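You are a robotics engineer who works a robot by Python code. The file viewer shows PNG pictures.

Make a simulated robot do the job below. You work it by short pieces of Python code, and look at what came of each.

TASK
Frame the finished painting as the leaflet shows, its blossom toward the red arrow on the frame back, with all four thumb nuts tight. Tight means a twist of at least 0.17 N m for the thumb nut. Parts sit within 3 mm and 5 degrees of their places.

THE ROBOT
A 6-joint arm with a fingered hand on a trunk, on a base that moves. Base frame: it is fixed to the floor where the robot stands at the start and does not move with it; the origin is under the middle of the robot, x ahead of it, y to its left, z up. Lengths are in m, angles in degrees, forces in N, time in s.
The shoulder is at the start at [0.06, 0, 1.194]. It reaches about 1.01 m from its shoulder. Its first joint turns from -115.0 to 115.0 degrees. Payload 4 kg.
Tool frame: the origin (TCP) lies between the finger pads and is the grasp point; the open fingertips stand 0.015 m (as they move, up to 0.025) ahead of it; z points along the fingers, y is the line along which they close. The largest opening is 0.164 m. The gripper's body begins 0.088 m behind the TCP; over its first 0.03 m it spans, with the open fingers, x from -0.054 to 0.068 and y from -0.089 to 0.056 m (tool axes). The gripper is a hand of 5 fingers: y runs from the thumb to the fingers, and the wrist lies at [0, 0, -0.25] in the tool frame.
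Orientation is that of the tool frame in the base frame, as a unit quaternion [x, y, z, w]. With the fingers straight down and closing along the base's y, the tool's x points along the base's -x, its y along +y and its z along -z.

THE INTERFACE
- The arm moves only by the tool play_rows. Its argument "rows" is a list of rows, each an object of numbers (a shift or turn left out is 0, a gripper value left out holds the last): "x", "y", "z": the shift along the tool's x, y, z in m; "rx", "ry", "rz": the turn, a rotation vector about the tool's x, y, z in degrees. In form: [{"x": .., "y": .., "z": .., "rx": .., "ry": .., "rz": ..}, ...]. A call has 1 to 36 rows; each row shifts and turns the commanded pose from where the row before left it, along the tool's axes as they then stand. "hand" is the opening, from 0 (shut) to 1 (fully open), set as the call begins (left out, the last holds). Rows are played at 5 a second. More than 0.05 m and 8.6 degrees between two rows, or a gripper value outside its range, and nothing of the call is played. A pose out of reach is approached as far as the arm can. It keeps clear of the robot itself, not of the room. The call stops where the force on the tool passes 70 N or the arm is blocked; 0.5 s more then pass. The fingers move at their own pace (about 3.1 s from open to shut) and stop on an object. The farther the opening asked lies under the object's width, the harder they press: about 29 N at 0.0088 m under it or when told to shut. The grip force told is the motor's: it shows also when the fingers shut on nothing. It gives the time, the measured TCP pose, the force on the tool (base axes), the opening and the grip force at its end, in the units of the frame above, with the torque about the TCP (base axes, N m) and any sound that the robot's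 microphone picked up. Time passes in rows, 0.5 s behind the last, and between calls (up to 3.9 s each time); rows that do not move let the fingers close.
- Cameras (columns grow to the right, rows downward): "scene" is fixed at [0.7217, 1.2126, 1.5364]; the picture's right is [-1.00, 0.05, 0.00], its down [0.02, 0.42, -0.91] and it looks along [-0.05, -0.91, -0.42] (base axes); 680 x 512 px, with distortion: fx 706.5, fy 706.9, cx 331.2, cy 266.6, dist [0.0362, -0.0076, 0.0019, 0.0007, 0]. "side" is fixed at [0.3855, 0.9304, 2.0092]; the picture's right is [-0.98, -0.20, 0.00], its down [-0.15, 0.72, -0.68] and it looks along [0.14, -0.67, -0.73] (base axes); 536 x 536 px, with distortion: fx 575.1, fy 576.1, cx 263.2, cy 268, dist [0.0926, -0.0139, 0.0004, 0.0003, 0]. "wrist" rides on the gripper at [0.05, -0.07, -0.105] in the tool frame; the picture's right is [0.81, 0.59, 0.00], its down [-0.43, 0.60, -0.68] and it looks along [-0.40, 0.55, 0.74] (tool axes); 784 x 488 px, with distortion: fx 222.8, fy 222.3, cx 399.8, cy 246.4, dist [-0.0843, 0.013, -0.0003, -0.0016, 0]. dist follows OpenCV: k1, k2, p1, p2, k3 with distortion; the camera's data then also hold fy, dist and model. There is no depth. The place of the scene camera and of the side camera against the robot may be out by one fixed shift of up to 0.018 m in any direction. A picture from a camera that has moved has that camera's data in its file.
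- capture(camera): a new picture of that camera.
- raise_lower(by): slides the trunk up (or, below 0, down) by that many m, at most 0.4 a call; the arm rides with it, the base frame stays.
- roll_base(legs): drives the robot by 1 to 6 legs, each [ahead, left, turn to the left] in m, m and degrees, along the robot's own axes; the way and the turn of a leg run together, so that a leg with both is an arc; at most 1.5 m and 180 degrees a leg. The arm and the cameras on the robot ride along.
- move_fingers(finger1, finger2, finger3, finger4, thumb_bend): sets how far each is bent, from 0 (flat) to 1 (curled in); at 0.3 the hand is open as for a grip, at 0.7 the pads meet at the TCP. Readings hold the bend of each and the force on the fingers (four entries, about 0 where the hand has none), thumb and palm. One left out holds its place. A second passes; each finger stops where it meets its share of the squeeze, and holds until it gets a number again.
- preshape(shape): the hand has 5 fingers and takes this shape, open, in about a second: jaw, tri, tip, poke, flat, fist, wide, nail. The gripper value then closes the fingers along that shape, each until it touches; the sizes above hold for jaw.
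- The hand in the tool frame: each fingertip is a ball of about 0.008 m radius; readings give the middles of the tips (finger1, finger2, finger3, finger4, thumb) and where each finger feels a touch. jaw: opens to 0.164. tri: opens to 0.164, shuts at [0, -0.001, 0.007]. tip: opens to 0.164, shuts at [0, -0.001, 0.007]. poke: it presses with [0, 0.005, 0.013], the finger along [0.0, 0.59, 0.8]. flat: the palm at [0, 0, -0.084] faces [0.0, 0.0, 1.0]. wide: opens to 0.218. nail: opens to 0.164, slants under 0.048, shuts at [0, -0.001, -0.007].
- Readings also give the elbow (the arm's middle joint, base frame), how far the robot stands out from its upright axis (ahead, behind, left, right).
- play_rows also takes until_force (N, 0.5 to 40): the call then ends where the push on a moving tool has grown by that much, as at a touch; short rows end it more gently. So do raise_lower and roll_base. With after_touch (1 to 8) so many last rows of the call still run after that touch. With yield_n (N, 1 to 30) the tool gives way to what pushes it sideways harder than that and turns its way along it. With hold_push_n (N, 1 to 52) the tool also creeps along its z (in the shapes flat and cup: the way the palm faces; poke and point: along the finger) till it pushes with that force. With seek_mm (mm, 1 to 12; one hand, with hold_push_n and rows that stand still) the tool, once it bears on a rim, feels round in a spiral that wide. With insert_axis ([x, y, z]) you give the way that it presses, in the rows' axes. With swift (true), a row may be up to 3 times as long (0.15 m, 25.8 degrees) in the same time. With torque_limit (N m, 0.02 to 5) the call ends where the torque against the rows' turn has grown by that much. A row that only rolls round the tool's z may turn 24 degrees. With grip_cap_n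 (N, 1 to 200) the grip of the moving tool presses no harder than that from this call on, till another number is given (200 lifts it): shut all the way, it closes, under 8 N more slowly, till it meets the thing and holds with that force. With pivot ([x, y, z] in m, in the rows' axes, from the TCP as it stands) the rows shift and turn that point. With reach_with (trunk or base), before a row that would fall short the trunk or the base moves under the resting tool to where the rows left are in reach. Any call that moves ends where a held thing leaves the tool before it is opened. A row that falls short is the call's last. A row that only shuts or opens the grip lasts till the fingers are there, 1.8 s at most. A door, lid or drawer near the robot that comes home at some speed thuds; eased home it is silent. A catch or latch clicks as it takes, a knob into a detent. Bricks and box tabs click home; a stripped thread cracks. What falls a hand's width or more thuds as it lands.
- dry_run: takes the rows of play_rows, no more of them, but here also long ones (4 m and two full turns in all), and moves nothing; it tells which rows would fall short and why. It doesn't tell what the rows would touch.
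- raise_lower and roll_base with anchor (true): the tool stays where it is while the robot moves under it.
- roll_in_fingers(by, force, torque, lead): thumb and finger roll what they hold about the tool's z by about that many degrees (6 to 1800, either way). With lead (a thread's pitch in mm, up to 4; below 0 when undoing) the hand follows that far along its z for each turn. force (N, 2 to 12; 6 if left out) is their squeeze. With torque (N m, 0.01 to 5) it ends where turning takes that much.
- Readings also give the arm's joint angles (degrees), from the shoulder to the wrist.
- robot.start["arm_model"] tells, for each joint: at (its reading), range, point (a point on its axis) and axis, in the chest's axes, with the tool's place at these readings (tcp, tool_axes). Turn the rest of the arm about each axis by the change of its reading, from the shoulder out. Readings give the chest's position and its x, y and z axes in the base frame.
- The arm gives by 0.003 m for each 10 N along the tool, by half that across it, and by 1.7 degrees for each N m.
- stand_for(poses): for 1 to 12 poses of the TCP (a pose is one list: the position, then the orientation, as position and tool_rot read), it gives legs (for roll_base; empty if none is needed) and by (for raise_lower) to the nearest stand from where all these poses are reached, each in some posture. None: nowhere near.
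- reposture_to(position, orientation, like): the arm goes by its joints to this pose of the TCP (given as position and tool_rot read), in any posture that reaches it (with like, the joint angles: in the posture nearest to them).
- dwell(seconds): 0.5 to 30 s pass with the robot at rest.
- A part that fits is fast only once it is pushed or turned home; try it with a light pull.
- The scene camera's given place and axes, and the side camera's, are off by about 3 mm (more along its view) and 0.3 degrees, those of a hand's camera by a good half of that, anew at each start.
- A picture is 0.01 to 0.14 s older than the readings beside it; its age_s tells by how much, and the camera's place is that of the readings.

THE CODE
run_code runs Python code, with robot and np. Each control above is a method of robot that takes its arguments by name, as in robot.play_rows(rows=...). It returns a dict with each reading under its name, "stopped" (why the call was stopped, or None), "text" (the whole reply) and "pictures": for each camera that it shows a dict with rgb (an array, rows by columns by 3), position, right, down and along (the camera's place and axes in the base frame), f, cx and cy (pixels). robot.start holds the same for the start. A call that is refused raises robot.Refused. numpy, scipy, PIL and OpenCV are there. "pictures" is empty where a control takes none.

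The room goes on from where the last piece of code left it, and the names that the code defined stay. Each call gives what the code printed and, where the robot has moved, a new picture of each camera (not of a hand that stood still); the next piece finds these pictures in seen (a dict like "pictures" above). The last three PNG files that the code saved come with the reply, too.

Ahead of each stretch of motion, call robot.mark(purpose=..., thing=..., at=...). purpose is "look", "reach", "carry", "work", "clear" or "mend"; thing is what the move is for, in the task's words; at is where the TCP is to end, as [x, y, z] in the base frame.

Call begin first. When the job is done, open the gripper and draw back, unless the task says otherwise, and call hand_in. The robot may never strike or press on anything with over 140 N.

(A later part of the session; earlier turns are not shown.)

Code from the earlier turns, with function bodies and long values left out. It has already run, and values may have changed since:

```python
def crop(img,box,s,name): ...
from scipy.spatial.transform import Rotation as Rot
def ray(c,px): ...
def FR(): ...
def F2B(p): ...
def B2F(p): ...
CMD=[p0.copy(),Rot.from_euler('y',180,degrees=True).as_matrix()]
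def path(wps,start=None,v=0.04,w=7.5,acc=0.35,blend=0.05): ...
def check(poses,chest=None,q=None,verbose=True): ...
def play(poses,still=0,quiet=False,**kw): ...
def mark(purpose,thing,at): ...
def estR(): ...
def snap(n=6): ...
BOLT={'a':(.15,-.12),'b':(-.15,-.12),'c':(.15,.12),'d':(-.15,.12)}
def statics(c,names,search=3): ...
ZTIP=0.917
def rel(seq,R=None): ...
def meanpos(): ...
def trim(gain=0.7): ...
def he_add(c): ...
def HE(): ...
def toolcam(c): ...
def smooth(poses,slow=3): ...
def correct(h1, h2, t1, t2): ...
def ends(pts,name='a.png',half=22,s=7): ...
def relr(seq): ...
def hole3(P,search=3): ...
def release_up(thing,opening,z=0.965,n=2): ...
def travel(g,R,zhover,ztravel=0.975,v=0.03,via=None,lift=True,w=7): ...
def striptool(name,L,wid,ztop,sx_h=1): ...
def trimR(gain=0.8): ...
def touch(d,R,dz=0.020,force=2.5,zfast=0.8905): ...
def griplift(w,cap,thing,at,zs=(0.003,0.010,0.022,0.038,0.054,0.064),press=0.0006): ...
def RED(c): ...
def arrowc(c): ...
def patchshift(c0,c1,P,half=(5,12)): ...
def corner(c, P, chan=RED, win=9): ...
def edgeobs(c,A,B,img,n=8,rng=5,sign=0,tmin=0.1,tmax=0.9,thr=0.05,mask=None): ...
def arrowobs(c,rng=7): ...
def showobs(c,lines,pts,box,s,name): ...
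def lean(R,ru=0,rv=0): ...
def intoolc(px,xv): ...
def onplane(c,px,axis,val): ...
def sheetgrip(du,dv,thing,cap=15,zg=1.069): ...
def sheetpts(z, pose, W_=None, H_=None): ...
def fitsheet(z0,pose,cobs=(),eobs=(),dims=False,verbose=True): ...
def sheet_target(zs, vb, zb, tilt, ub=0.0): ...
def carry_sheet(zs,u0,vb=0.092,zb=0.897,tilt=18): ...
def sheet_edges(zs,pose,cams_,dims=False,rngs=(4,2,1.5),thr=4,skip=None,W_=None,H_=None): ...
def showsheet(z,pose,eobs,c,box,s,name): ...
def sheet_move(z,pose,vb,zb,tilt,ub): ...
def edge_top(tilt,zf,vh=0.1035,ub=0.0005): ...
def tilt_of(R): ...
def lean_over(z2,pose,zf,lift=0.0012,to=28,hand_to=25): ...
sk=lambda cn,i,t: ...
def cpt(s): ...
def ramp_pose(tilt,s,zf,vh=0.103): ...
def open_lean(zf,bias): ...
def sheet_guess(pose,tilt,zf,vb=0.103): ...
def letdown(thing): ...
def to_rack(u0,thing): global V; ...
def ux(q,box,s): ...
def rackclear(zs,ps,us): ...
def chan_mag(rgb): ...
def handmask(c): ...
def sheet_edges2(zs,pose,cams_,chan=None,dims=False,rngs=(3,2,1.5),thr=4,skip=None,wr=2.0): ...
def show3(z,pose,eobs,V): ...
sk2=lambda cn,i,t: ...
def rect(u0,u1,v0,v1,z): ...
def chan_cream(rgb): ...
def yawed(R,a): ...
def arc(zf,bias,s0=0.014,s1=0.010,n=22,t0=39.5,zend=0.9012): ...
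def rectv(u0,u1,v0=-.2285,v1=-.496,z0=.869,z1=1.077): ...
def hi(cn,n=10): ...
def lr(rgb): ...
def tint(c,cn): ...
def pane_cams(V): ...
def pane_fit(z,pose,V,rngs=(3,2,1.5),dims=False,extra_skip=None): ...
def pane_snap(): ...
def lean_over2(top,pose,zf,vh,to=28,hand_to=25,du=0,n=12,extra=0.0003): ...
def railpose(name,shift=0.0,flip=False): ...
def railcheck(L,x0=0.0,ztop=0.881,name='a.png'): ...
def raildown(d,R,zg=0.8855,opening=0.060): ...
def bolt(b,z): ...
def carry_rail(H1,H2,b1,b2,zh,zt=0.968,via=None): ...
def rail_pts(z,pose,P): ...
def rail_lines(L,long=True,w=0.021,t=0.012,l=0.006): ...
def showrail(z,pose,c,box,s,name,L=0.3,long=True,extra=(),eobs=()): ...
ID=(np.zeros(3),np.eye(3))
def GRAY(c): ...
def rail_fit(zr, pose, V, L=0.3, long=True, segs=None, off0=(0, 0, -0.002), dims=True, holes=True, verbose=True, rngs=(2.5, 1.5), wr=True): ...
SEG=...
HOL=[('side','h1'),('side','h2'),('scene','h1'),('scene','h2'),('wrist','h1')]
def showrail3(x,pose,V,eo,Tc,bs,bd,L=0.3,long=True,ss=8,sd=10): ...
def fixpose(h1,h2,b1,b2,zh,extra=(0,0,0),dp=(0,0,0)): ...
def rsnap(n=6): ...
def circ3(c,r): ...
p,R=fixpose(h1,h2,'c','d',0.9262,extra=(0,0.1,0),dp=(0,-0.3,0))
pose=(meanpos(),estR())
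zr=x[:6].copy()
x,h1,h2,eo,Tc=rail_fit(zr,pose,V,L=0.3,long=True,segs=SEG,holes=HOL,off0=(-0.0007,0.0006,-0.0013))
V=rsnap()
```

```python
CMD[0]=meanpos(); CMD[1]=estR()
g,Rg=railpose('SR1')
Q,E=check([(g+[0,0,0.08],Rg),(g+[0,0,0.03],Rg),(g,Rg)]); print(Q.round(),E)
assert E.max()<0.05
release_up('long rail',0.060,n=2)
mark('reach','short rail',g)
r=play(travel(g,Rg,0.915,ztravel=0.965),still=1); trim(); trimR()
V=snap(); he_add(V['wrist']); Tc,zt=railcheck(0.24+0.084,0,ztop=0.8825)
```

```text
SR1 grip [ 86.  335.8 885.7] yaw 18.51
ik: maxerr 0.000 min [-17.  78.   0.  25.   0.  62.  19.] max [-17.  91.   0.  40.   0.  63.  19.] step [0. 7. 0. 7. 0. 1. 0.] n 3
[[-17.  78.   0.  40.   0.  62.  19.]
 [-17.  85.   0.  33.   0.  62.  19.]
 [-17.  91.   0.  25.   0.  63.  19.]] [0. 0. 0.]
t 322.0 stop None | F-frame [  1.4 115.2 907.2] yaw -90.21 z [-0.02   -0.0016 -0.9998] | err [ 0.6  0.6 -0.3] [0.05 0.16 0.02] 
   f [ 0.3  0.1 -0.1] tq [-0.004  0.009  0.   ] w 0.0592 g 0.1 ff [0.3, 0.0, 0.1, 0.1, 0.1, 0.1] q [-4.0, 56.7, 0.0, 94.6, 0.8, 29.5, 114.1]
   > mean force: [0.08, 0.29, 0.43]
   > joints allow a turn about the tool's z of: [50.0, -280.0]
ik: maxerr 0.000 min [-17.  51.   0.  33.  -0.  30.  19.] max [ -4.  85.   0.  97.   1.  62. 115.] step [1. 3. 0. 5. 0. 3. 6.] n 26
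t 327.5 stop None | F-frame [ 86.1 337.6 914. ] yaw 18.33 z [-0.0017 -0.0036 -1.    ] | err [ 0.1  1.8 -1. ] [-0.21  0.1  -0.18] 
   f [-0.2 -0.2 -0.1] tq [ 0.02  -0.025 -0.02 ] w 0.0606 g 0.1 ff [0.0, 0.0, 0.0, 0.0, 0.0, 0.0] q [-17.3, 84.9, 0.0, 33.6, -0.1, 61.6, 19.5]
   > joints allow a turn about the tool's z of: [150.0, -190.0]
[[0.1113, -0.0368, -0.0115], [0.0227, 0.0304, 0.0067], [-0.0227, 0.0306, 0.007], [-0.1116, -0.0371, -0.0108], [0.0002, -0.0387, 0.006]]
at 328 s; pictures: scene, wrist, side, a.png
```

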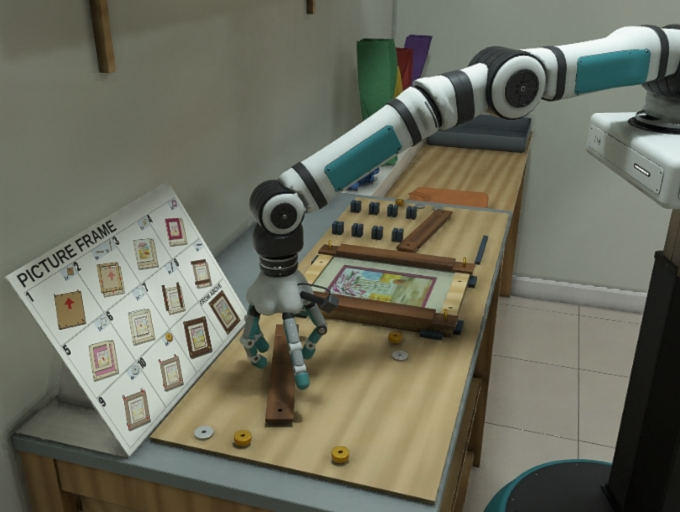

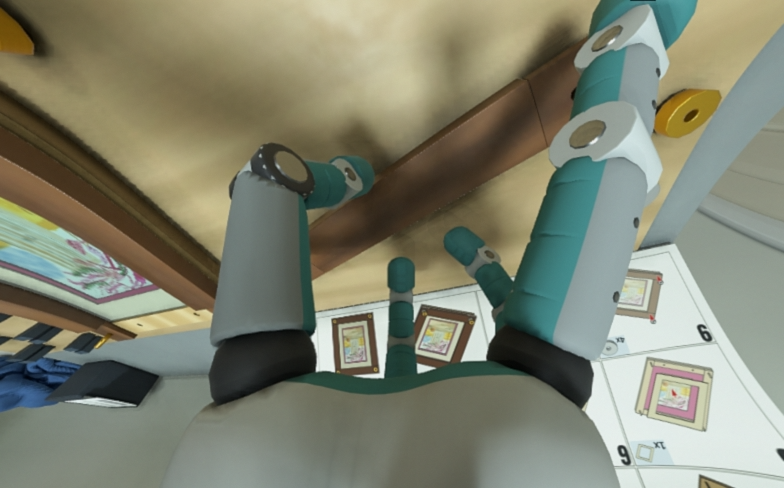

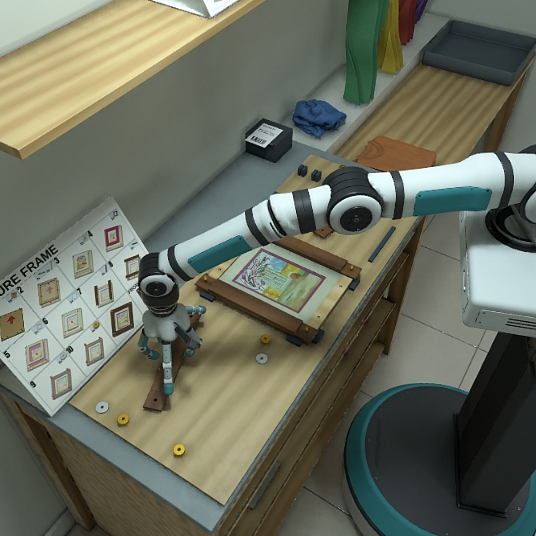

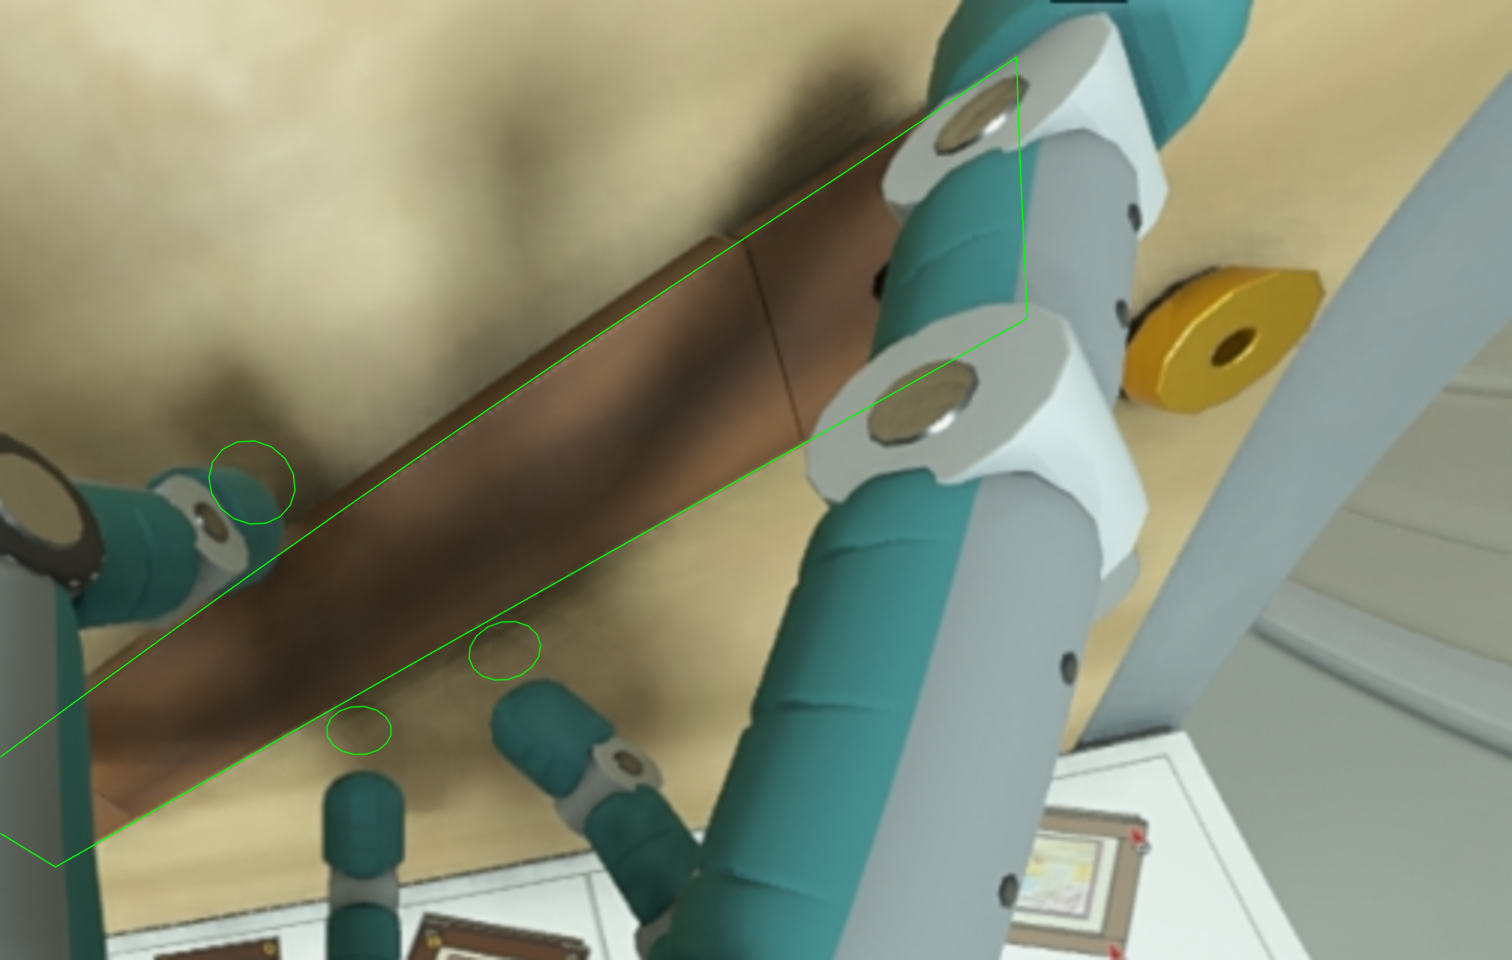

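```python
def ontool(Tc,px,z):
    d=ray(Tc,px); return Tc['position']+d*(z-Tc['position'][2])/d[2]
for q in [(745,243),(803,438),(100,795),(131,816)]:
    print(np.round(ontool(Tc,ux(q,(280,0,784,320),3),zt)*1000,1))
print(zt, np.round(B2F(meanpos())*1000,1), np.round(B2F(CMD[0])*1000,1))
```

```text
[ 98.  -23.1  32.4]
[98.2 16.9 32.4]
[-99.2   3.8  32.4]
[-99.   15.7  32.4]
0.032375300290633624 [ 86.  336.8 914.9] [ 86.  336.5 914.9]
at 328 s; pictures: none, as the robot has not moved
```

```python
r=raildown((0.0,-0.3),Rg,zg=0.8865,opening=None)
if r['stopped']: CMD[0]=meanpos(); CMD[1]=estR()
print(np.round(B2F(meanpos())*1000,1))
r=griplift(0.042,16,'short rail',F2B([0.153,0,0.905]),press=0)
```

```text
t 329.9 stop None | F-frame [ 85.8 337.4 886.4] yaw 18.50 z [ 0.0026  0.0054 -1.    ] | err [-0.2  1.2  0.4] [ 0.31 -0.15 -0.02] 
   f [-0.4  0.2  0. ] tq [ 0.024 -0.034  0.05 ] w 0.0606 g 0.1 ff [0.0, 0.0, 0.1, 0.0, 0.1, 0.0] q [-17.2, 89.3, 0.0, 29.4, 0.2, 60.7, 19.2]
   > joints allow a turn about the tool's z of: [150.0, -190.0]
[ 86.1 336.9 886.9]
t 333.0 stop None | F-frame [ 84.6 336.3 950.1] yaw 18.50 z [-0.0046  0.0044 -1.    ] | err [-1.4  0.1  0.1] [ 0.25  0.26 -0.02] 
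   f [ 0.  -1.2  0.2] tq [0.019 0.007 0.01 ] w 0.0434 g 16.2 ff [1.7, 9.0, 10.3, 1.9, 15.6, 0.0] q [-17.1, 79.1, 0.0, 39.7, 0.4, 61.0, 19.1]
   > touch: [[0.0901, -0.0241, 0.0023], [0.0159, 0.0172, 0.0059], [-0.0153, 0.0174, 0.0055], [-0.0898, -0.0253, 0.0021], [0.0003, -0.0239, 0.0066]]
   > joints allow a turn about the tool's z of: [150.0, -190.0]
[[0.091, -0.0308, 0.0034], [0.0145, 0.023, 0.005], [-0.016, 0.0232, 0.0054], [-0.091, -0.0314, 0.003], [-0.0006, -0.029, 0.006]]
at 333 s; pictures: scene, wrist, side
```

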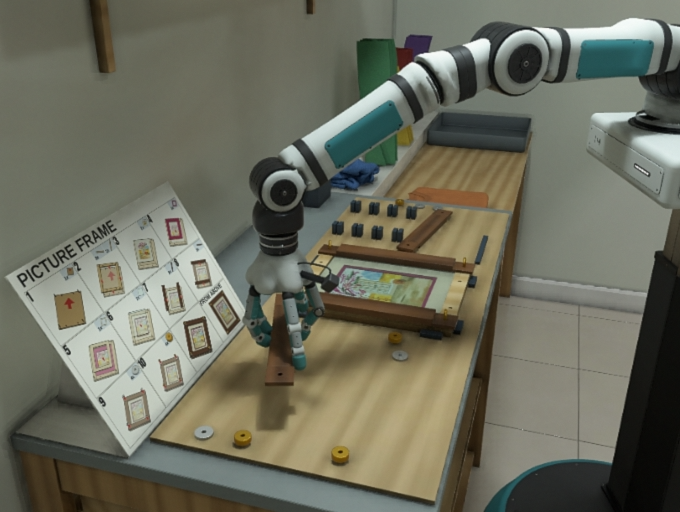

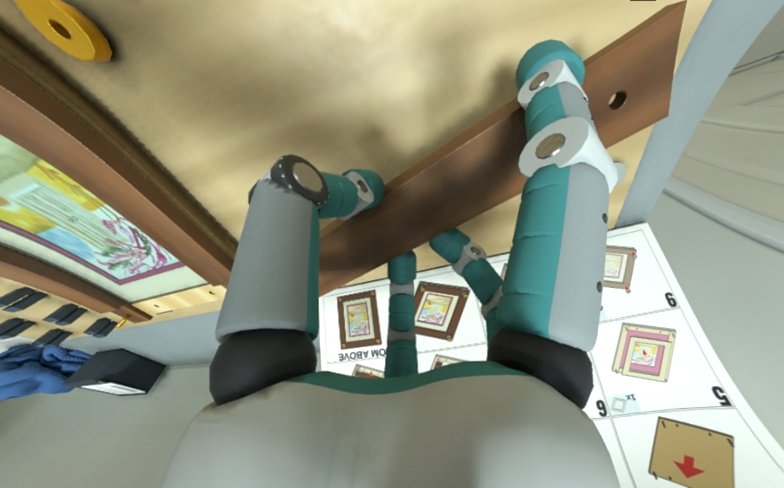

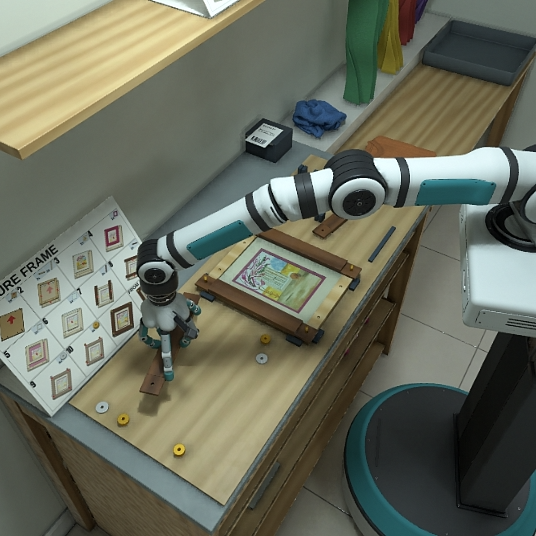

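```python
V=rsnap(); he_add(V['wrist']); pose=(meanpos(),estR())
SEGsw=[('wrist','ft',list(np.linspace(0.12,0.62,8))+[0.93,0.96,0.99]),('wrist','nt',list(np.linspace(0.55,0.75,5))+[0.92,0.95,0.98]),('wrist','e1',[0.1,0.3,0.5,0.7,0.9])]
zr0=np.array([-0.0005,-0.0035,0.004,0.0,0.005,0])
x,h1,h2,eo,Tc=rail_fit(zr0,pose,V,L=0.24,long=False,segs=SEGsw+[('scene','e1',[.2,.5,.8]),('side','e1',[.2,.5,.8]),('side','e2',[.2,.5,.8])],holes=[('wrist','h1'),('scene','h1'),('side','h1')],off0=(0,0,-0.0015))
showrail3(x,pose,V,eo,Tc,(230,280,340,400),(120,280,220,410),0.24,False,ss=7,sd=7)
```

```text
in hand [-0.1 -4.   3.8] [-0.1  -0.02 -0.07] off [ 0.1 -0.4 -1.4] dims [20.9 12.   6. ] rms 0.79 holes res [-0.9 -0.4 -0.   0.  -0.2  2.1]
holes [ 43.4 447.8 945.3] [119.5 220.2 944.1]
at 333 s; pictures: a.png, b.png, c.png
```

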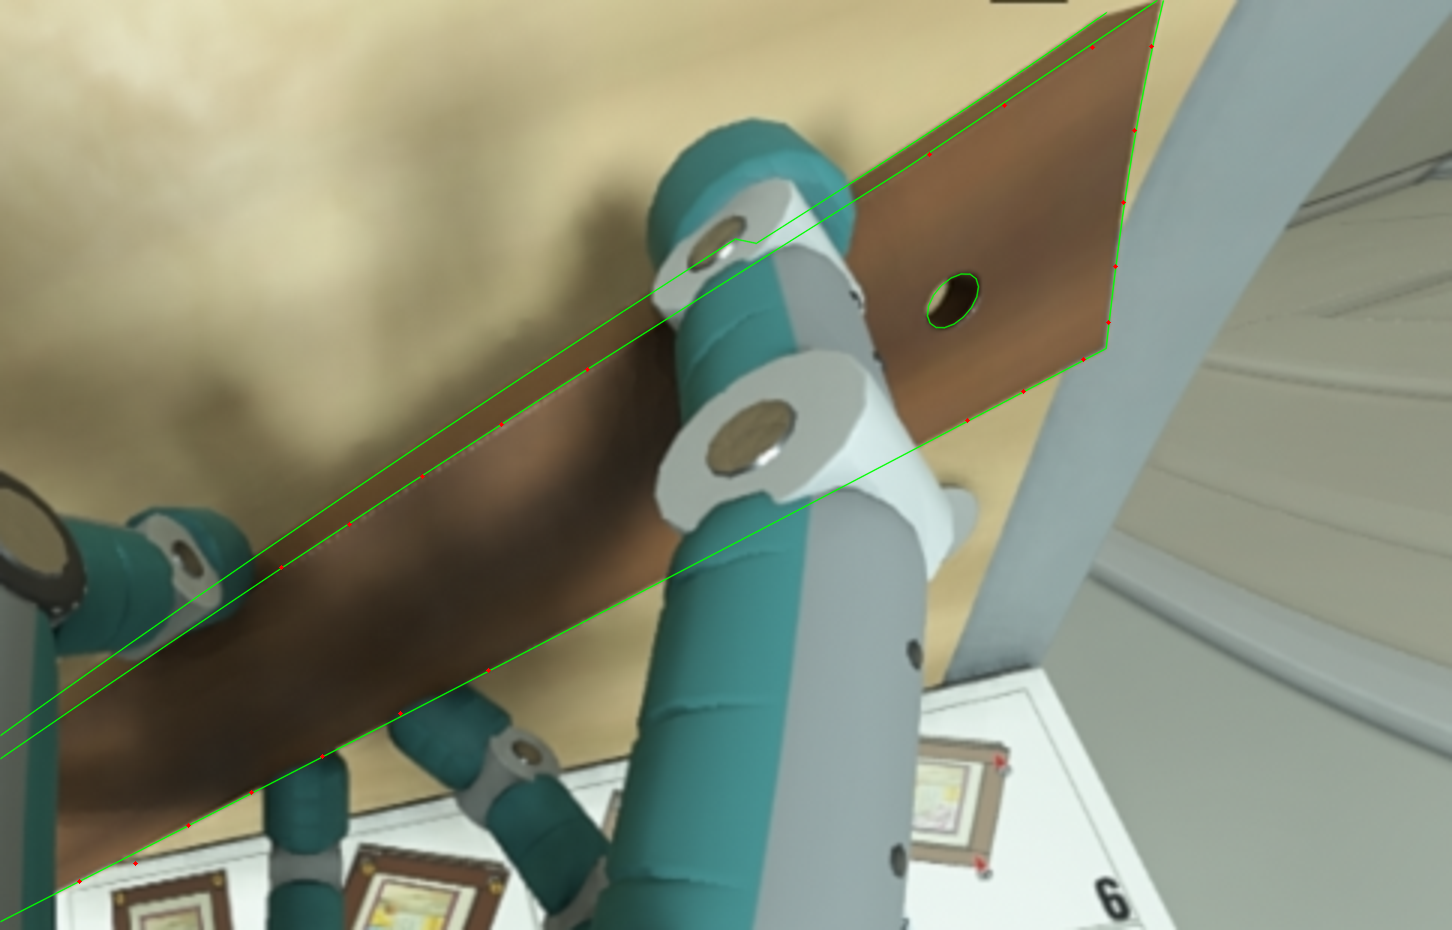

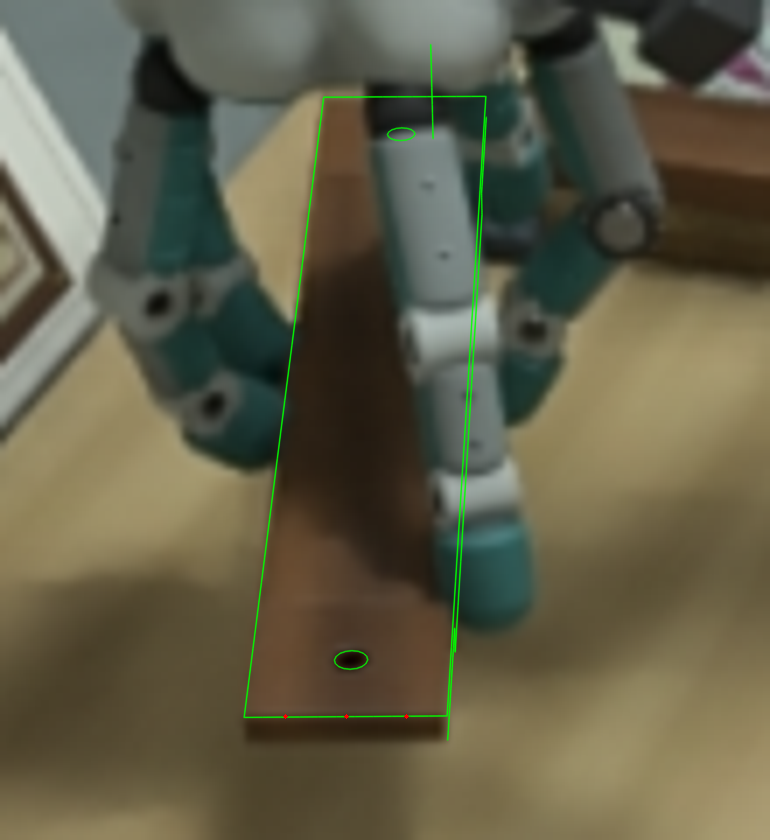

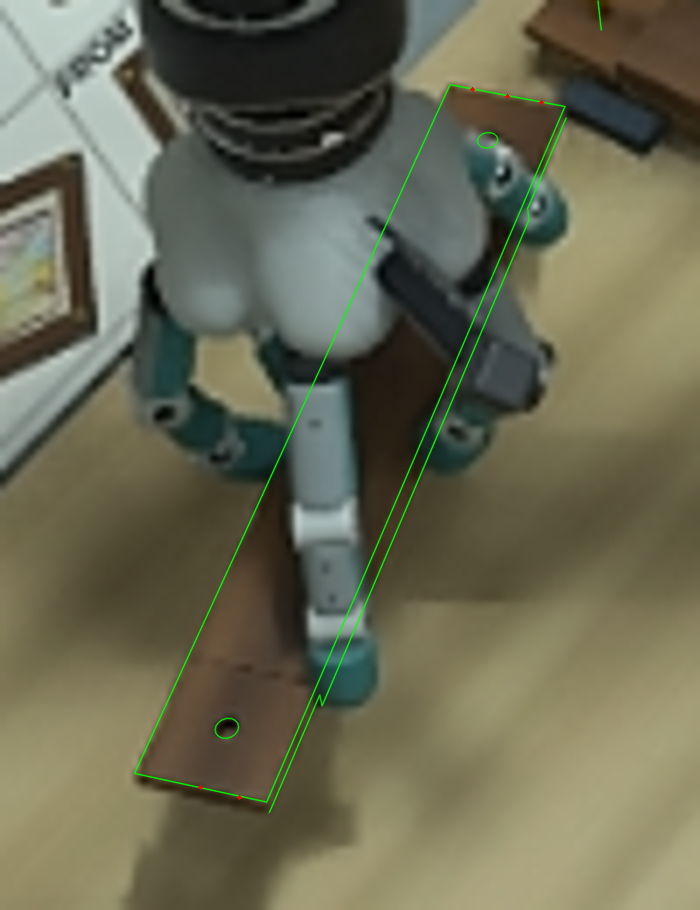

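```python
H1,H2=rail_pts(x,ID,[[0.12,0,0.0],[-0.12,0,0.0]]); zr=x[:6].copy(); print(H1,H2)
ps=carry_rail(H1,H2,'c','a',ZTIP+0.0125,zt=0.962)
r=play(ps,still=1); trim(); trimR()
V=rsnap(); he_add(V['wrist']); pose=(meanpos(),estR())
x,h1,h2,eo,Tc=rail_fit(zr,pose,V,L=0.24,long=False,segs=SEGsw+[('scene','e1',[.2,.5,.8]),('side','e1',[.2,.5,.8])],holes=[('wrist','h1'),('scene','h1'),('side','h1')],off0=(0,0,-0.0015))
showrail3(x,pose,V,eo,Tc,(260,215,370,325),(180,200,290,310),0.24,False,ss=9,sd=9)
```

```text
[ 0.1199 -0.0042  0.0039] [-0.1201 -0.0039  0.0038]
ik: maxerr 0.000 min [-17.  63.   0.  41.   0.  45.  10.] max [11. 78.  0. 71.  0. 60. 19.] step [2. 2. 0. 4. 0. 2. 1.] n 22
yaw -0.06983095964165362
t 338.2 stop None | F-frame [152.8  -0.4 933.5] yaw -0.17 z [ 0.0051  0.0038 -1.    ] | err [-1.3 -0.5  0.2] [ 0.19 -0.29 -0.1 ] 
   f [ 0.5  0.4 -0.7] tq [ 0.016 -0.015 -0.02 ] w 0.0429 g 15.8 ff [1.9, 10.0, 10.6, 2.0, 16.6, 0.1] q [10.8, 65.9, 0.0, 69.0, 0.3, 44.8, 9.6]
   > touch: [[0.0904, -0.0248, 0.0026], [0.0154, 0.0174, 0.0053], [-0.0165, 0.0171, 0.0064], [-0.0898, -0.0248, 0.0017], [-0.0001, -0.0251, 0.0064]]
   > joints allow a turn about the tool's z of: [160.0, -180.0]
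in hand [ 0.4 -3.8  5. ] [ 0.11  0.06 -0.12] off [ 0.6 -0.   0.2] dims [21. 12.  6.] rms 0.93 holes res [ 0.  -0.2 -0.5  0.9  0.6  1.2]
holes [150.1 120.3 928.3] [ 150.2 -119.7  927.1]
at 338 s; pictures: scene, wrist, side, a.png, b.png, c.png
```

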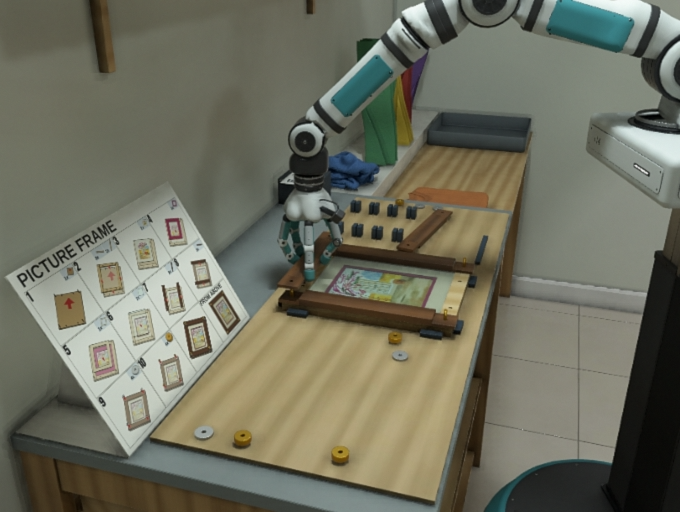

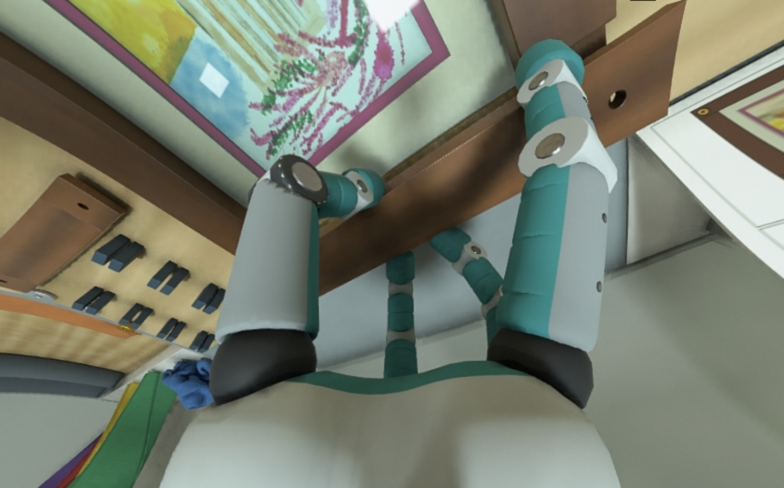

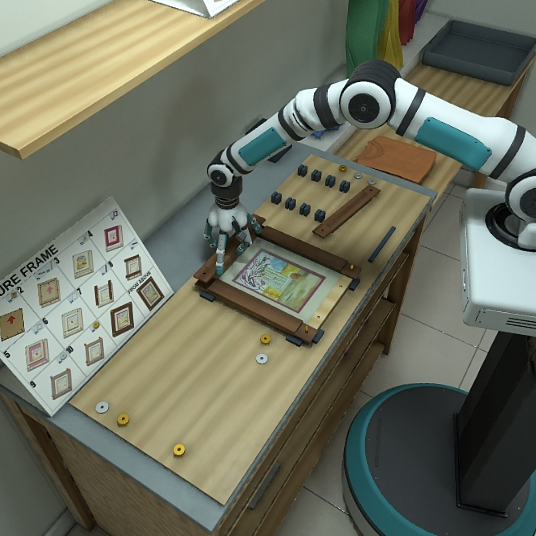

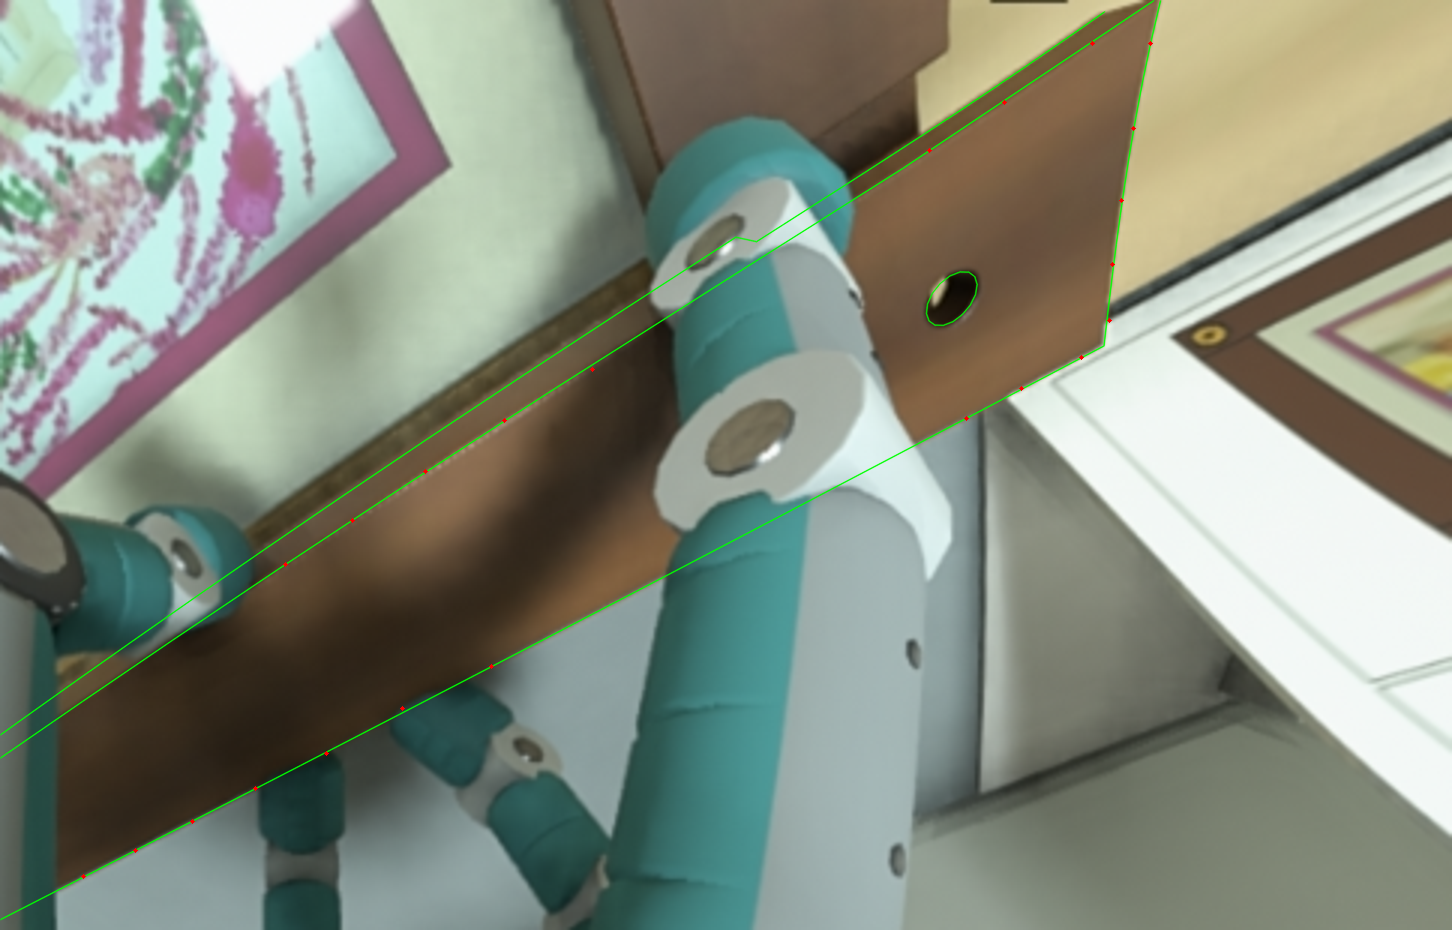

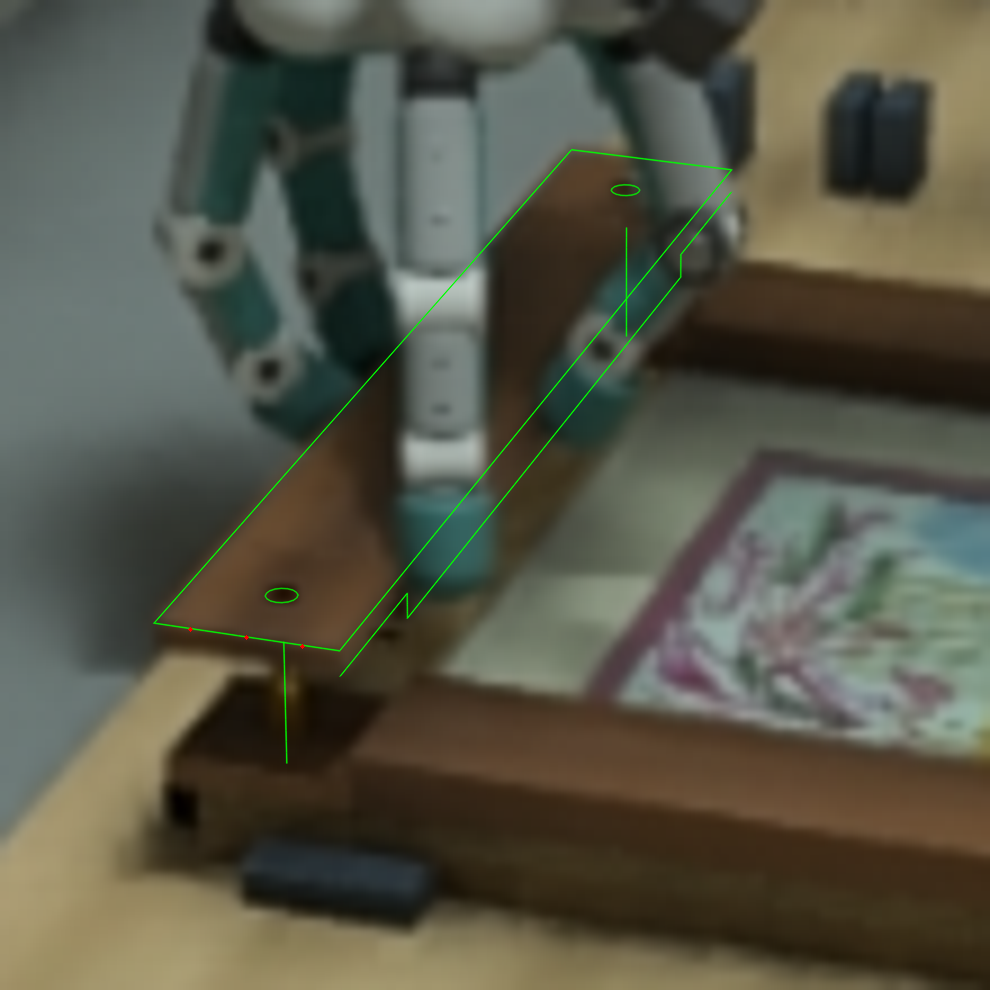

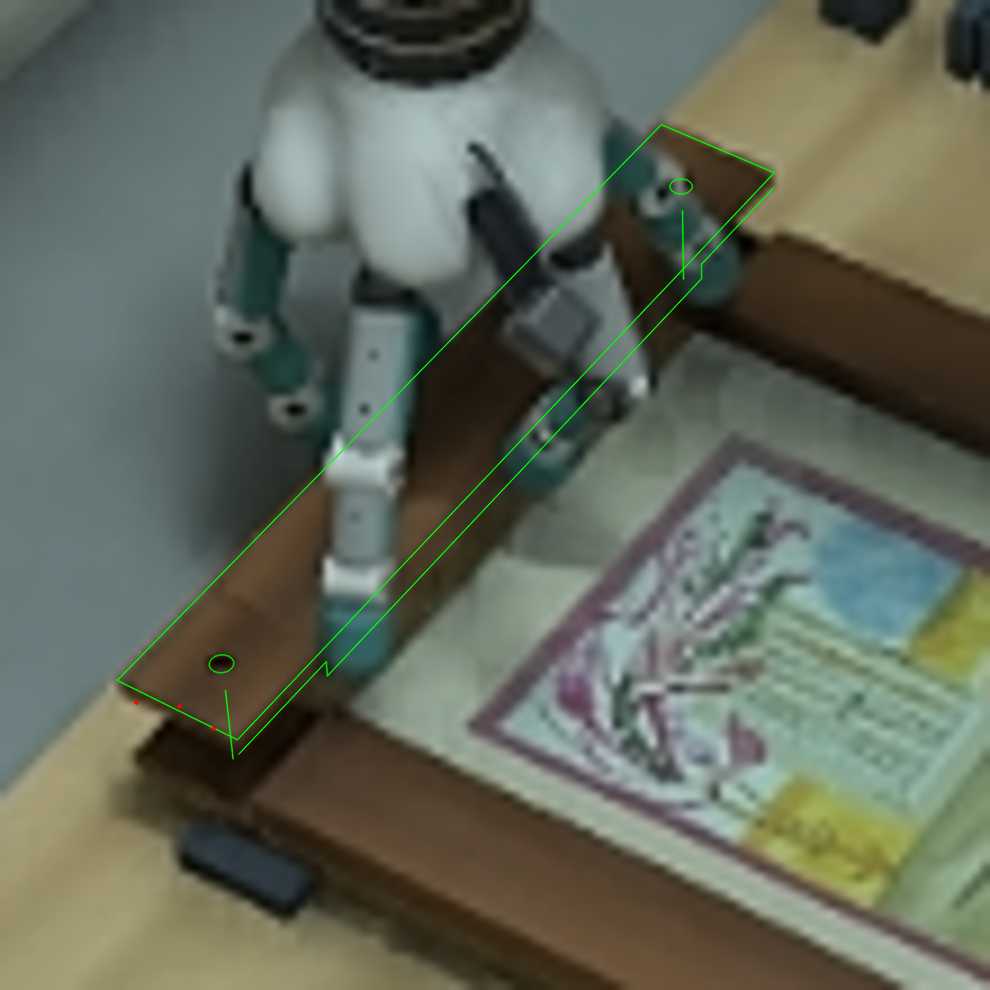

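```python
SEGs=SEGsw+[('scene','e1',[.2,.5,.8]),('scene','ft',[0.03,0.08,0.13,0.18,0.7,0.76,0.82,0.88,0.94]),('scene','e2',[0.7,0.85]),('side','e2',[.15,.35,.55,.75]),('side','ft',[0.7,0.76,0.82,0.88,0.94]),('side','nt',[0.02,0.05])]
x,h1,h2,eo,Tc=rail_fit(zr,pose,V,L=0.24,long=False,segs=SEGs,holes=[('wrist','h1'),('scene','h1'),('side','h1')],off0=(0,0,-0.001))
showrail3(x,pose,V,eo,Tc,(260,215,370,325),(180,200,290,310),0.24,False,ss=9,sd=9)
```

```text
in hand [ 0.9 -3.5  5.4] [-0.11 -0.04 -0.03] off [ 0.3 -0.6  0.9] dims [21.1 12.   6. ] rms 0.63 holes res [ 0.2 -0.2 -0.6  0.6  0.7  1. ]
holes [150.1 120.2 928.3] [ 149.8 -119.7  927.6]
at 338 s; pictures: a.png, b.png, c.png
```

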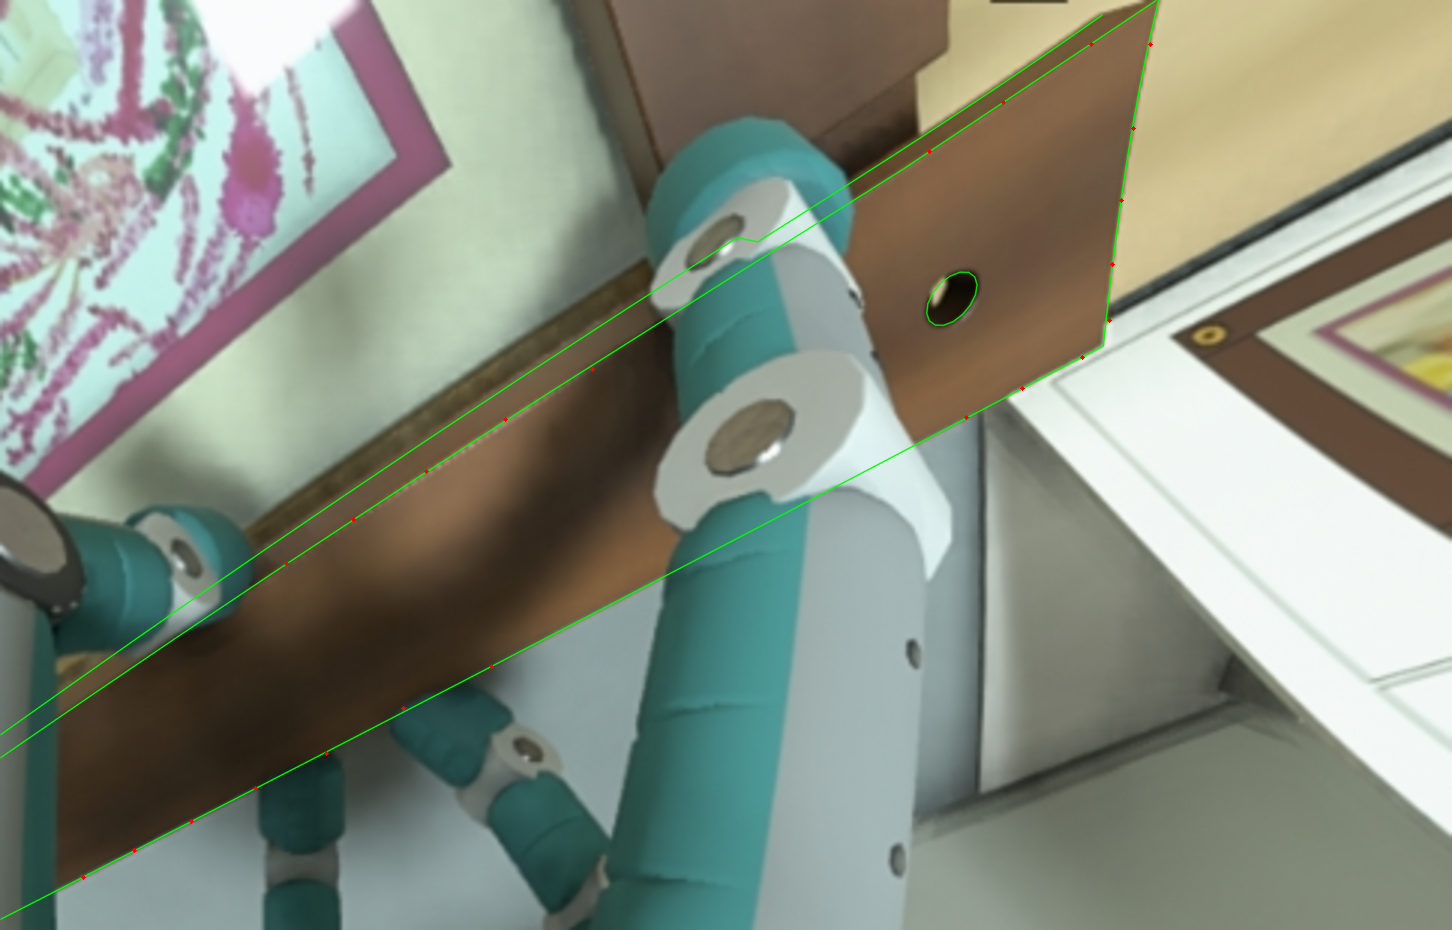

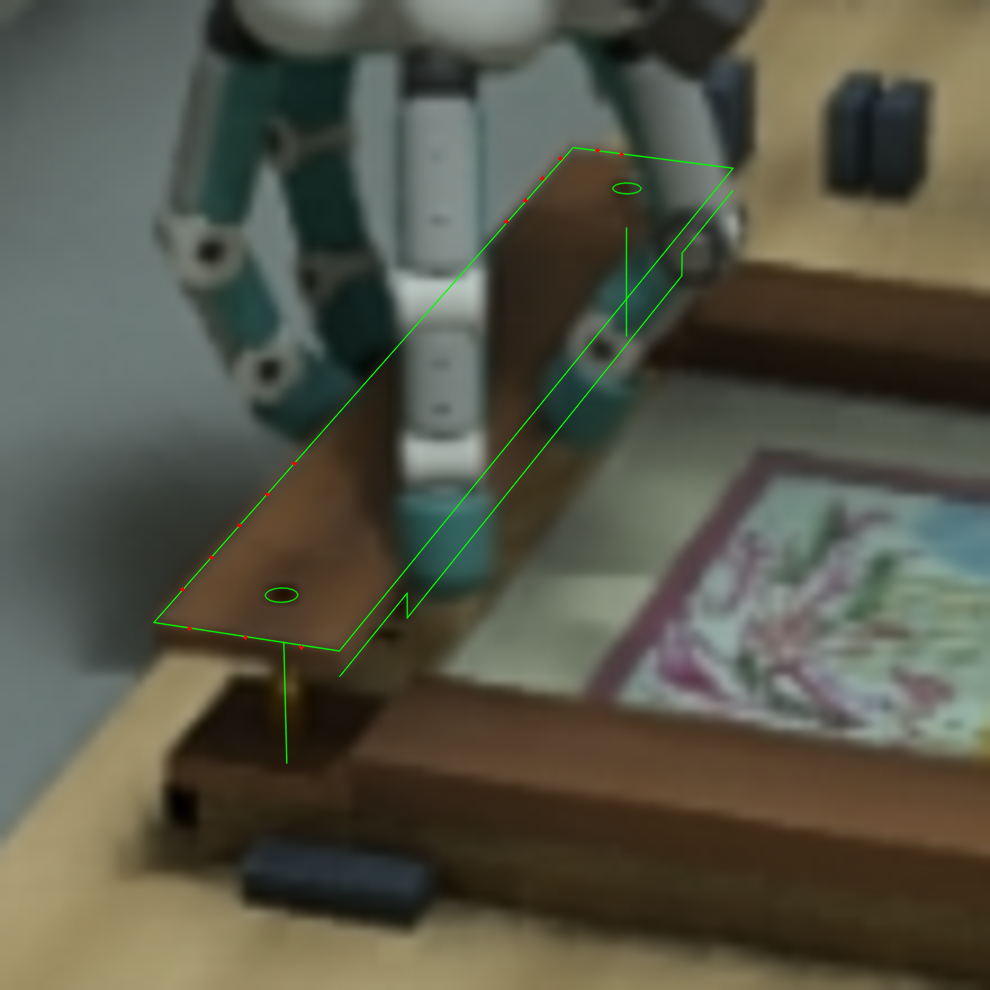

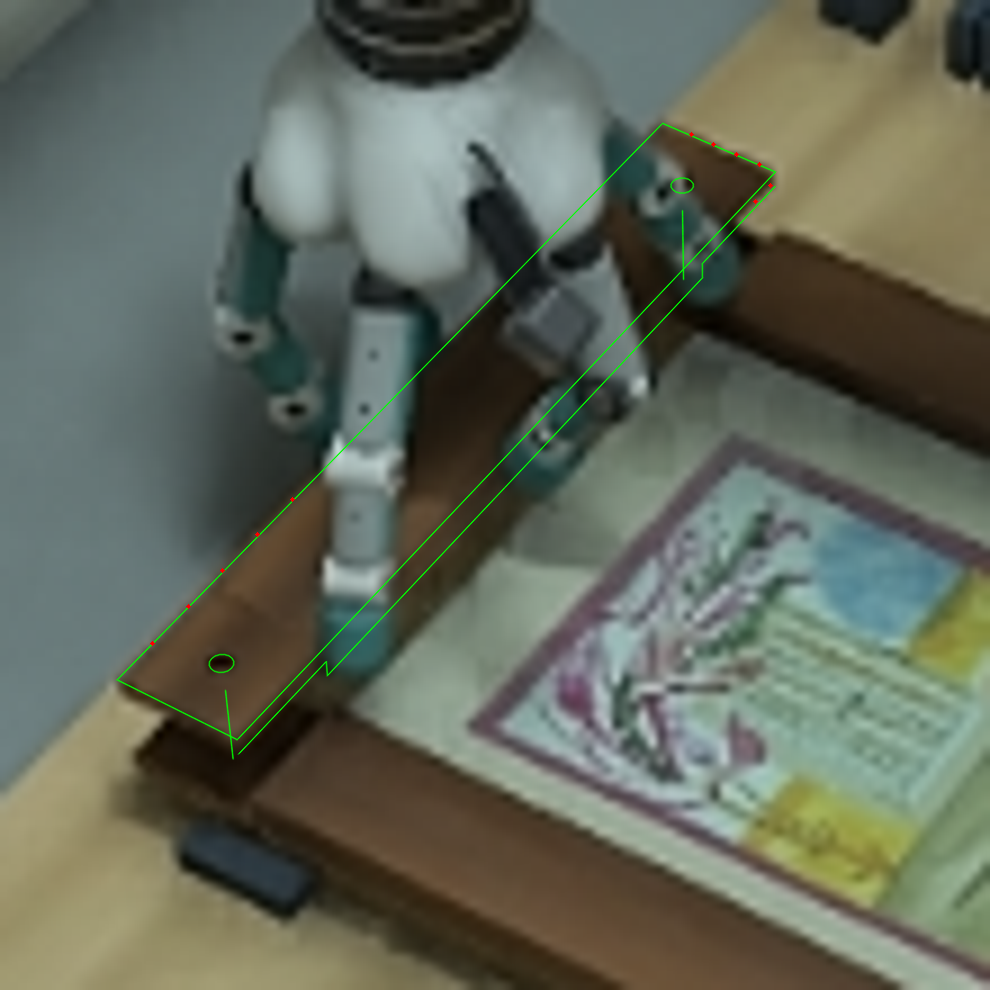

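```python
r=play(rel([(0,-0.2,-1.5),(0,-0.4,-4),(0,-0.4,-6.5),(0,-0.4,-9),(0,-0.4,-11),(0,-0.4,-13)]),still=2,until_force=5)
V=rsnap(); 
crop(V['wrist']['rgb'],(590,70,650,130),12,'a.png')
crop(V['scene']['rgb'],(260,215,370,325),9,'b.png'); crop(V['side']['rgb'],(180,200,290,310),9,'c.png')
```

```text
t 339.7 stop stopped in row 5: the force on the tool changed by as much as was asked; the commanded pose now lies on the row's line, as far along as the tool got | F-frame [155.5   0.4 927.6] yaw -0.17 z [ 0.0023  0.0033 -1.    ] | err [2.  0.9 7.8] [ 0.01  0.04 -0.07] 
   f [ 0.8 -1.4  0.5] tq [ 0.014 -0.037 -0.01 ] w 0.0429 g 16.0 ff [1.8, 10.2, 11.1, 2.0, 16.9, 0.0] q [10.8, 66.7, 0.0, 68.3, 0.3, 44.7, 9.6]
   > touch: [[0.0902, -0.0251, 0.0015], [0.0159, 0.017, 0.0062], [-0.0168, 0.0172, 0.0073], [-0.0902, -0.0248, 0.0022], [0.0001, -0.0246, 0.0064]]
   > joints allow a turn about the tool's z of: [160.0, -180.0]
   > stopped in row 5: the force on the tool changed by as much as was asked; the commanded pose now lies on the row's line, as far along as the tool got
at 340 s; pictures: scene, wrist, side, a.png, b.png, c.png
```

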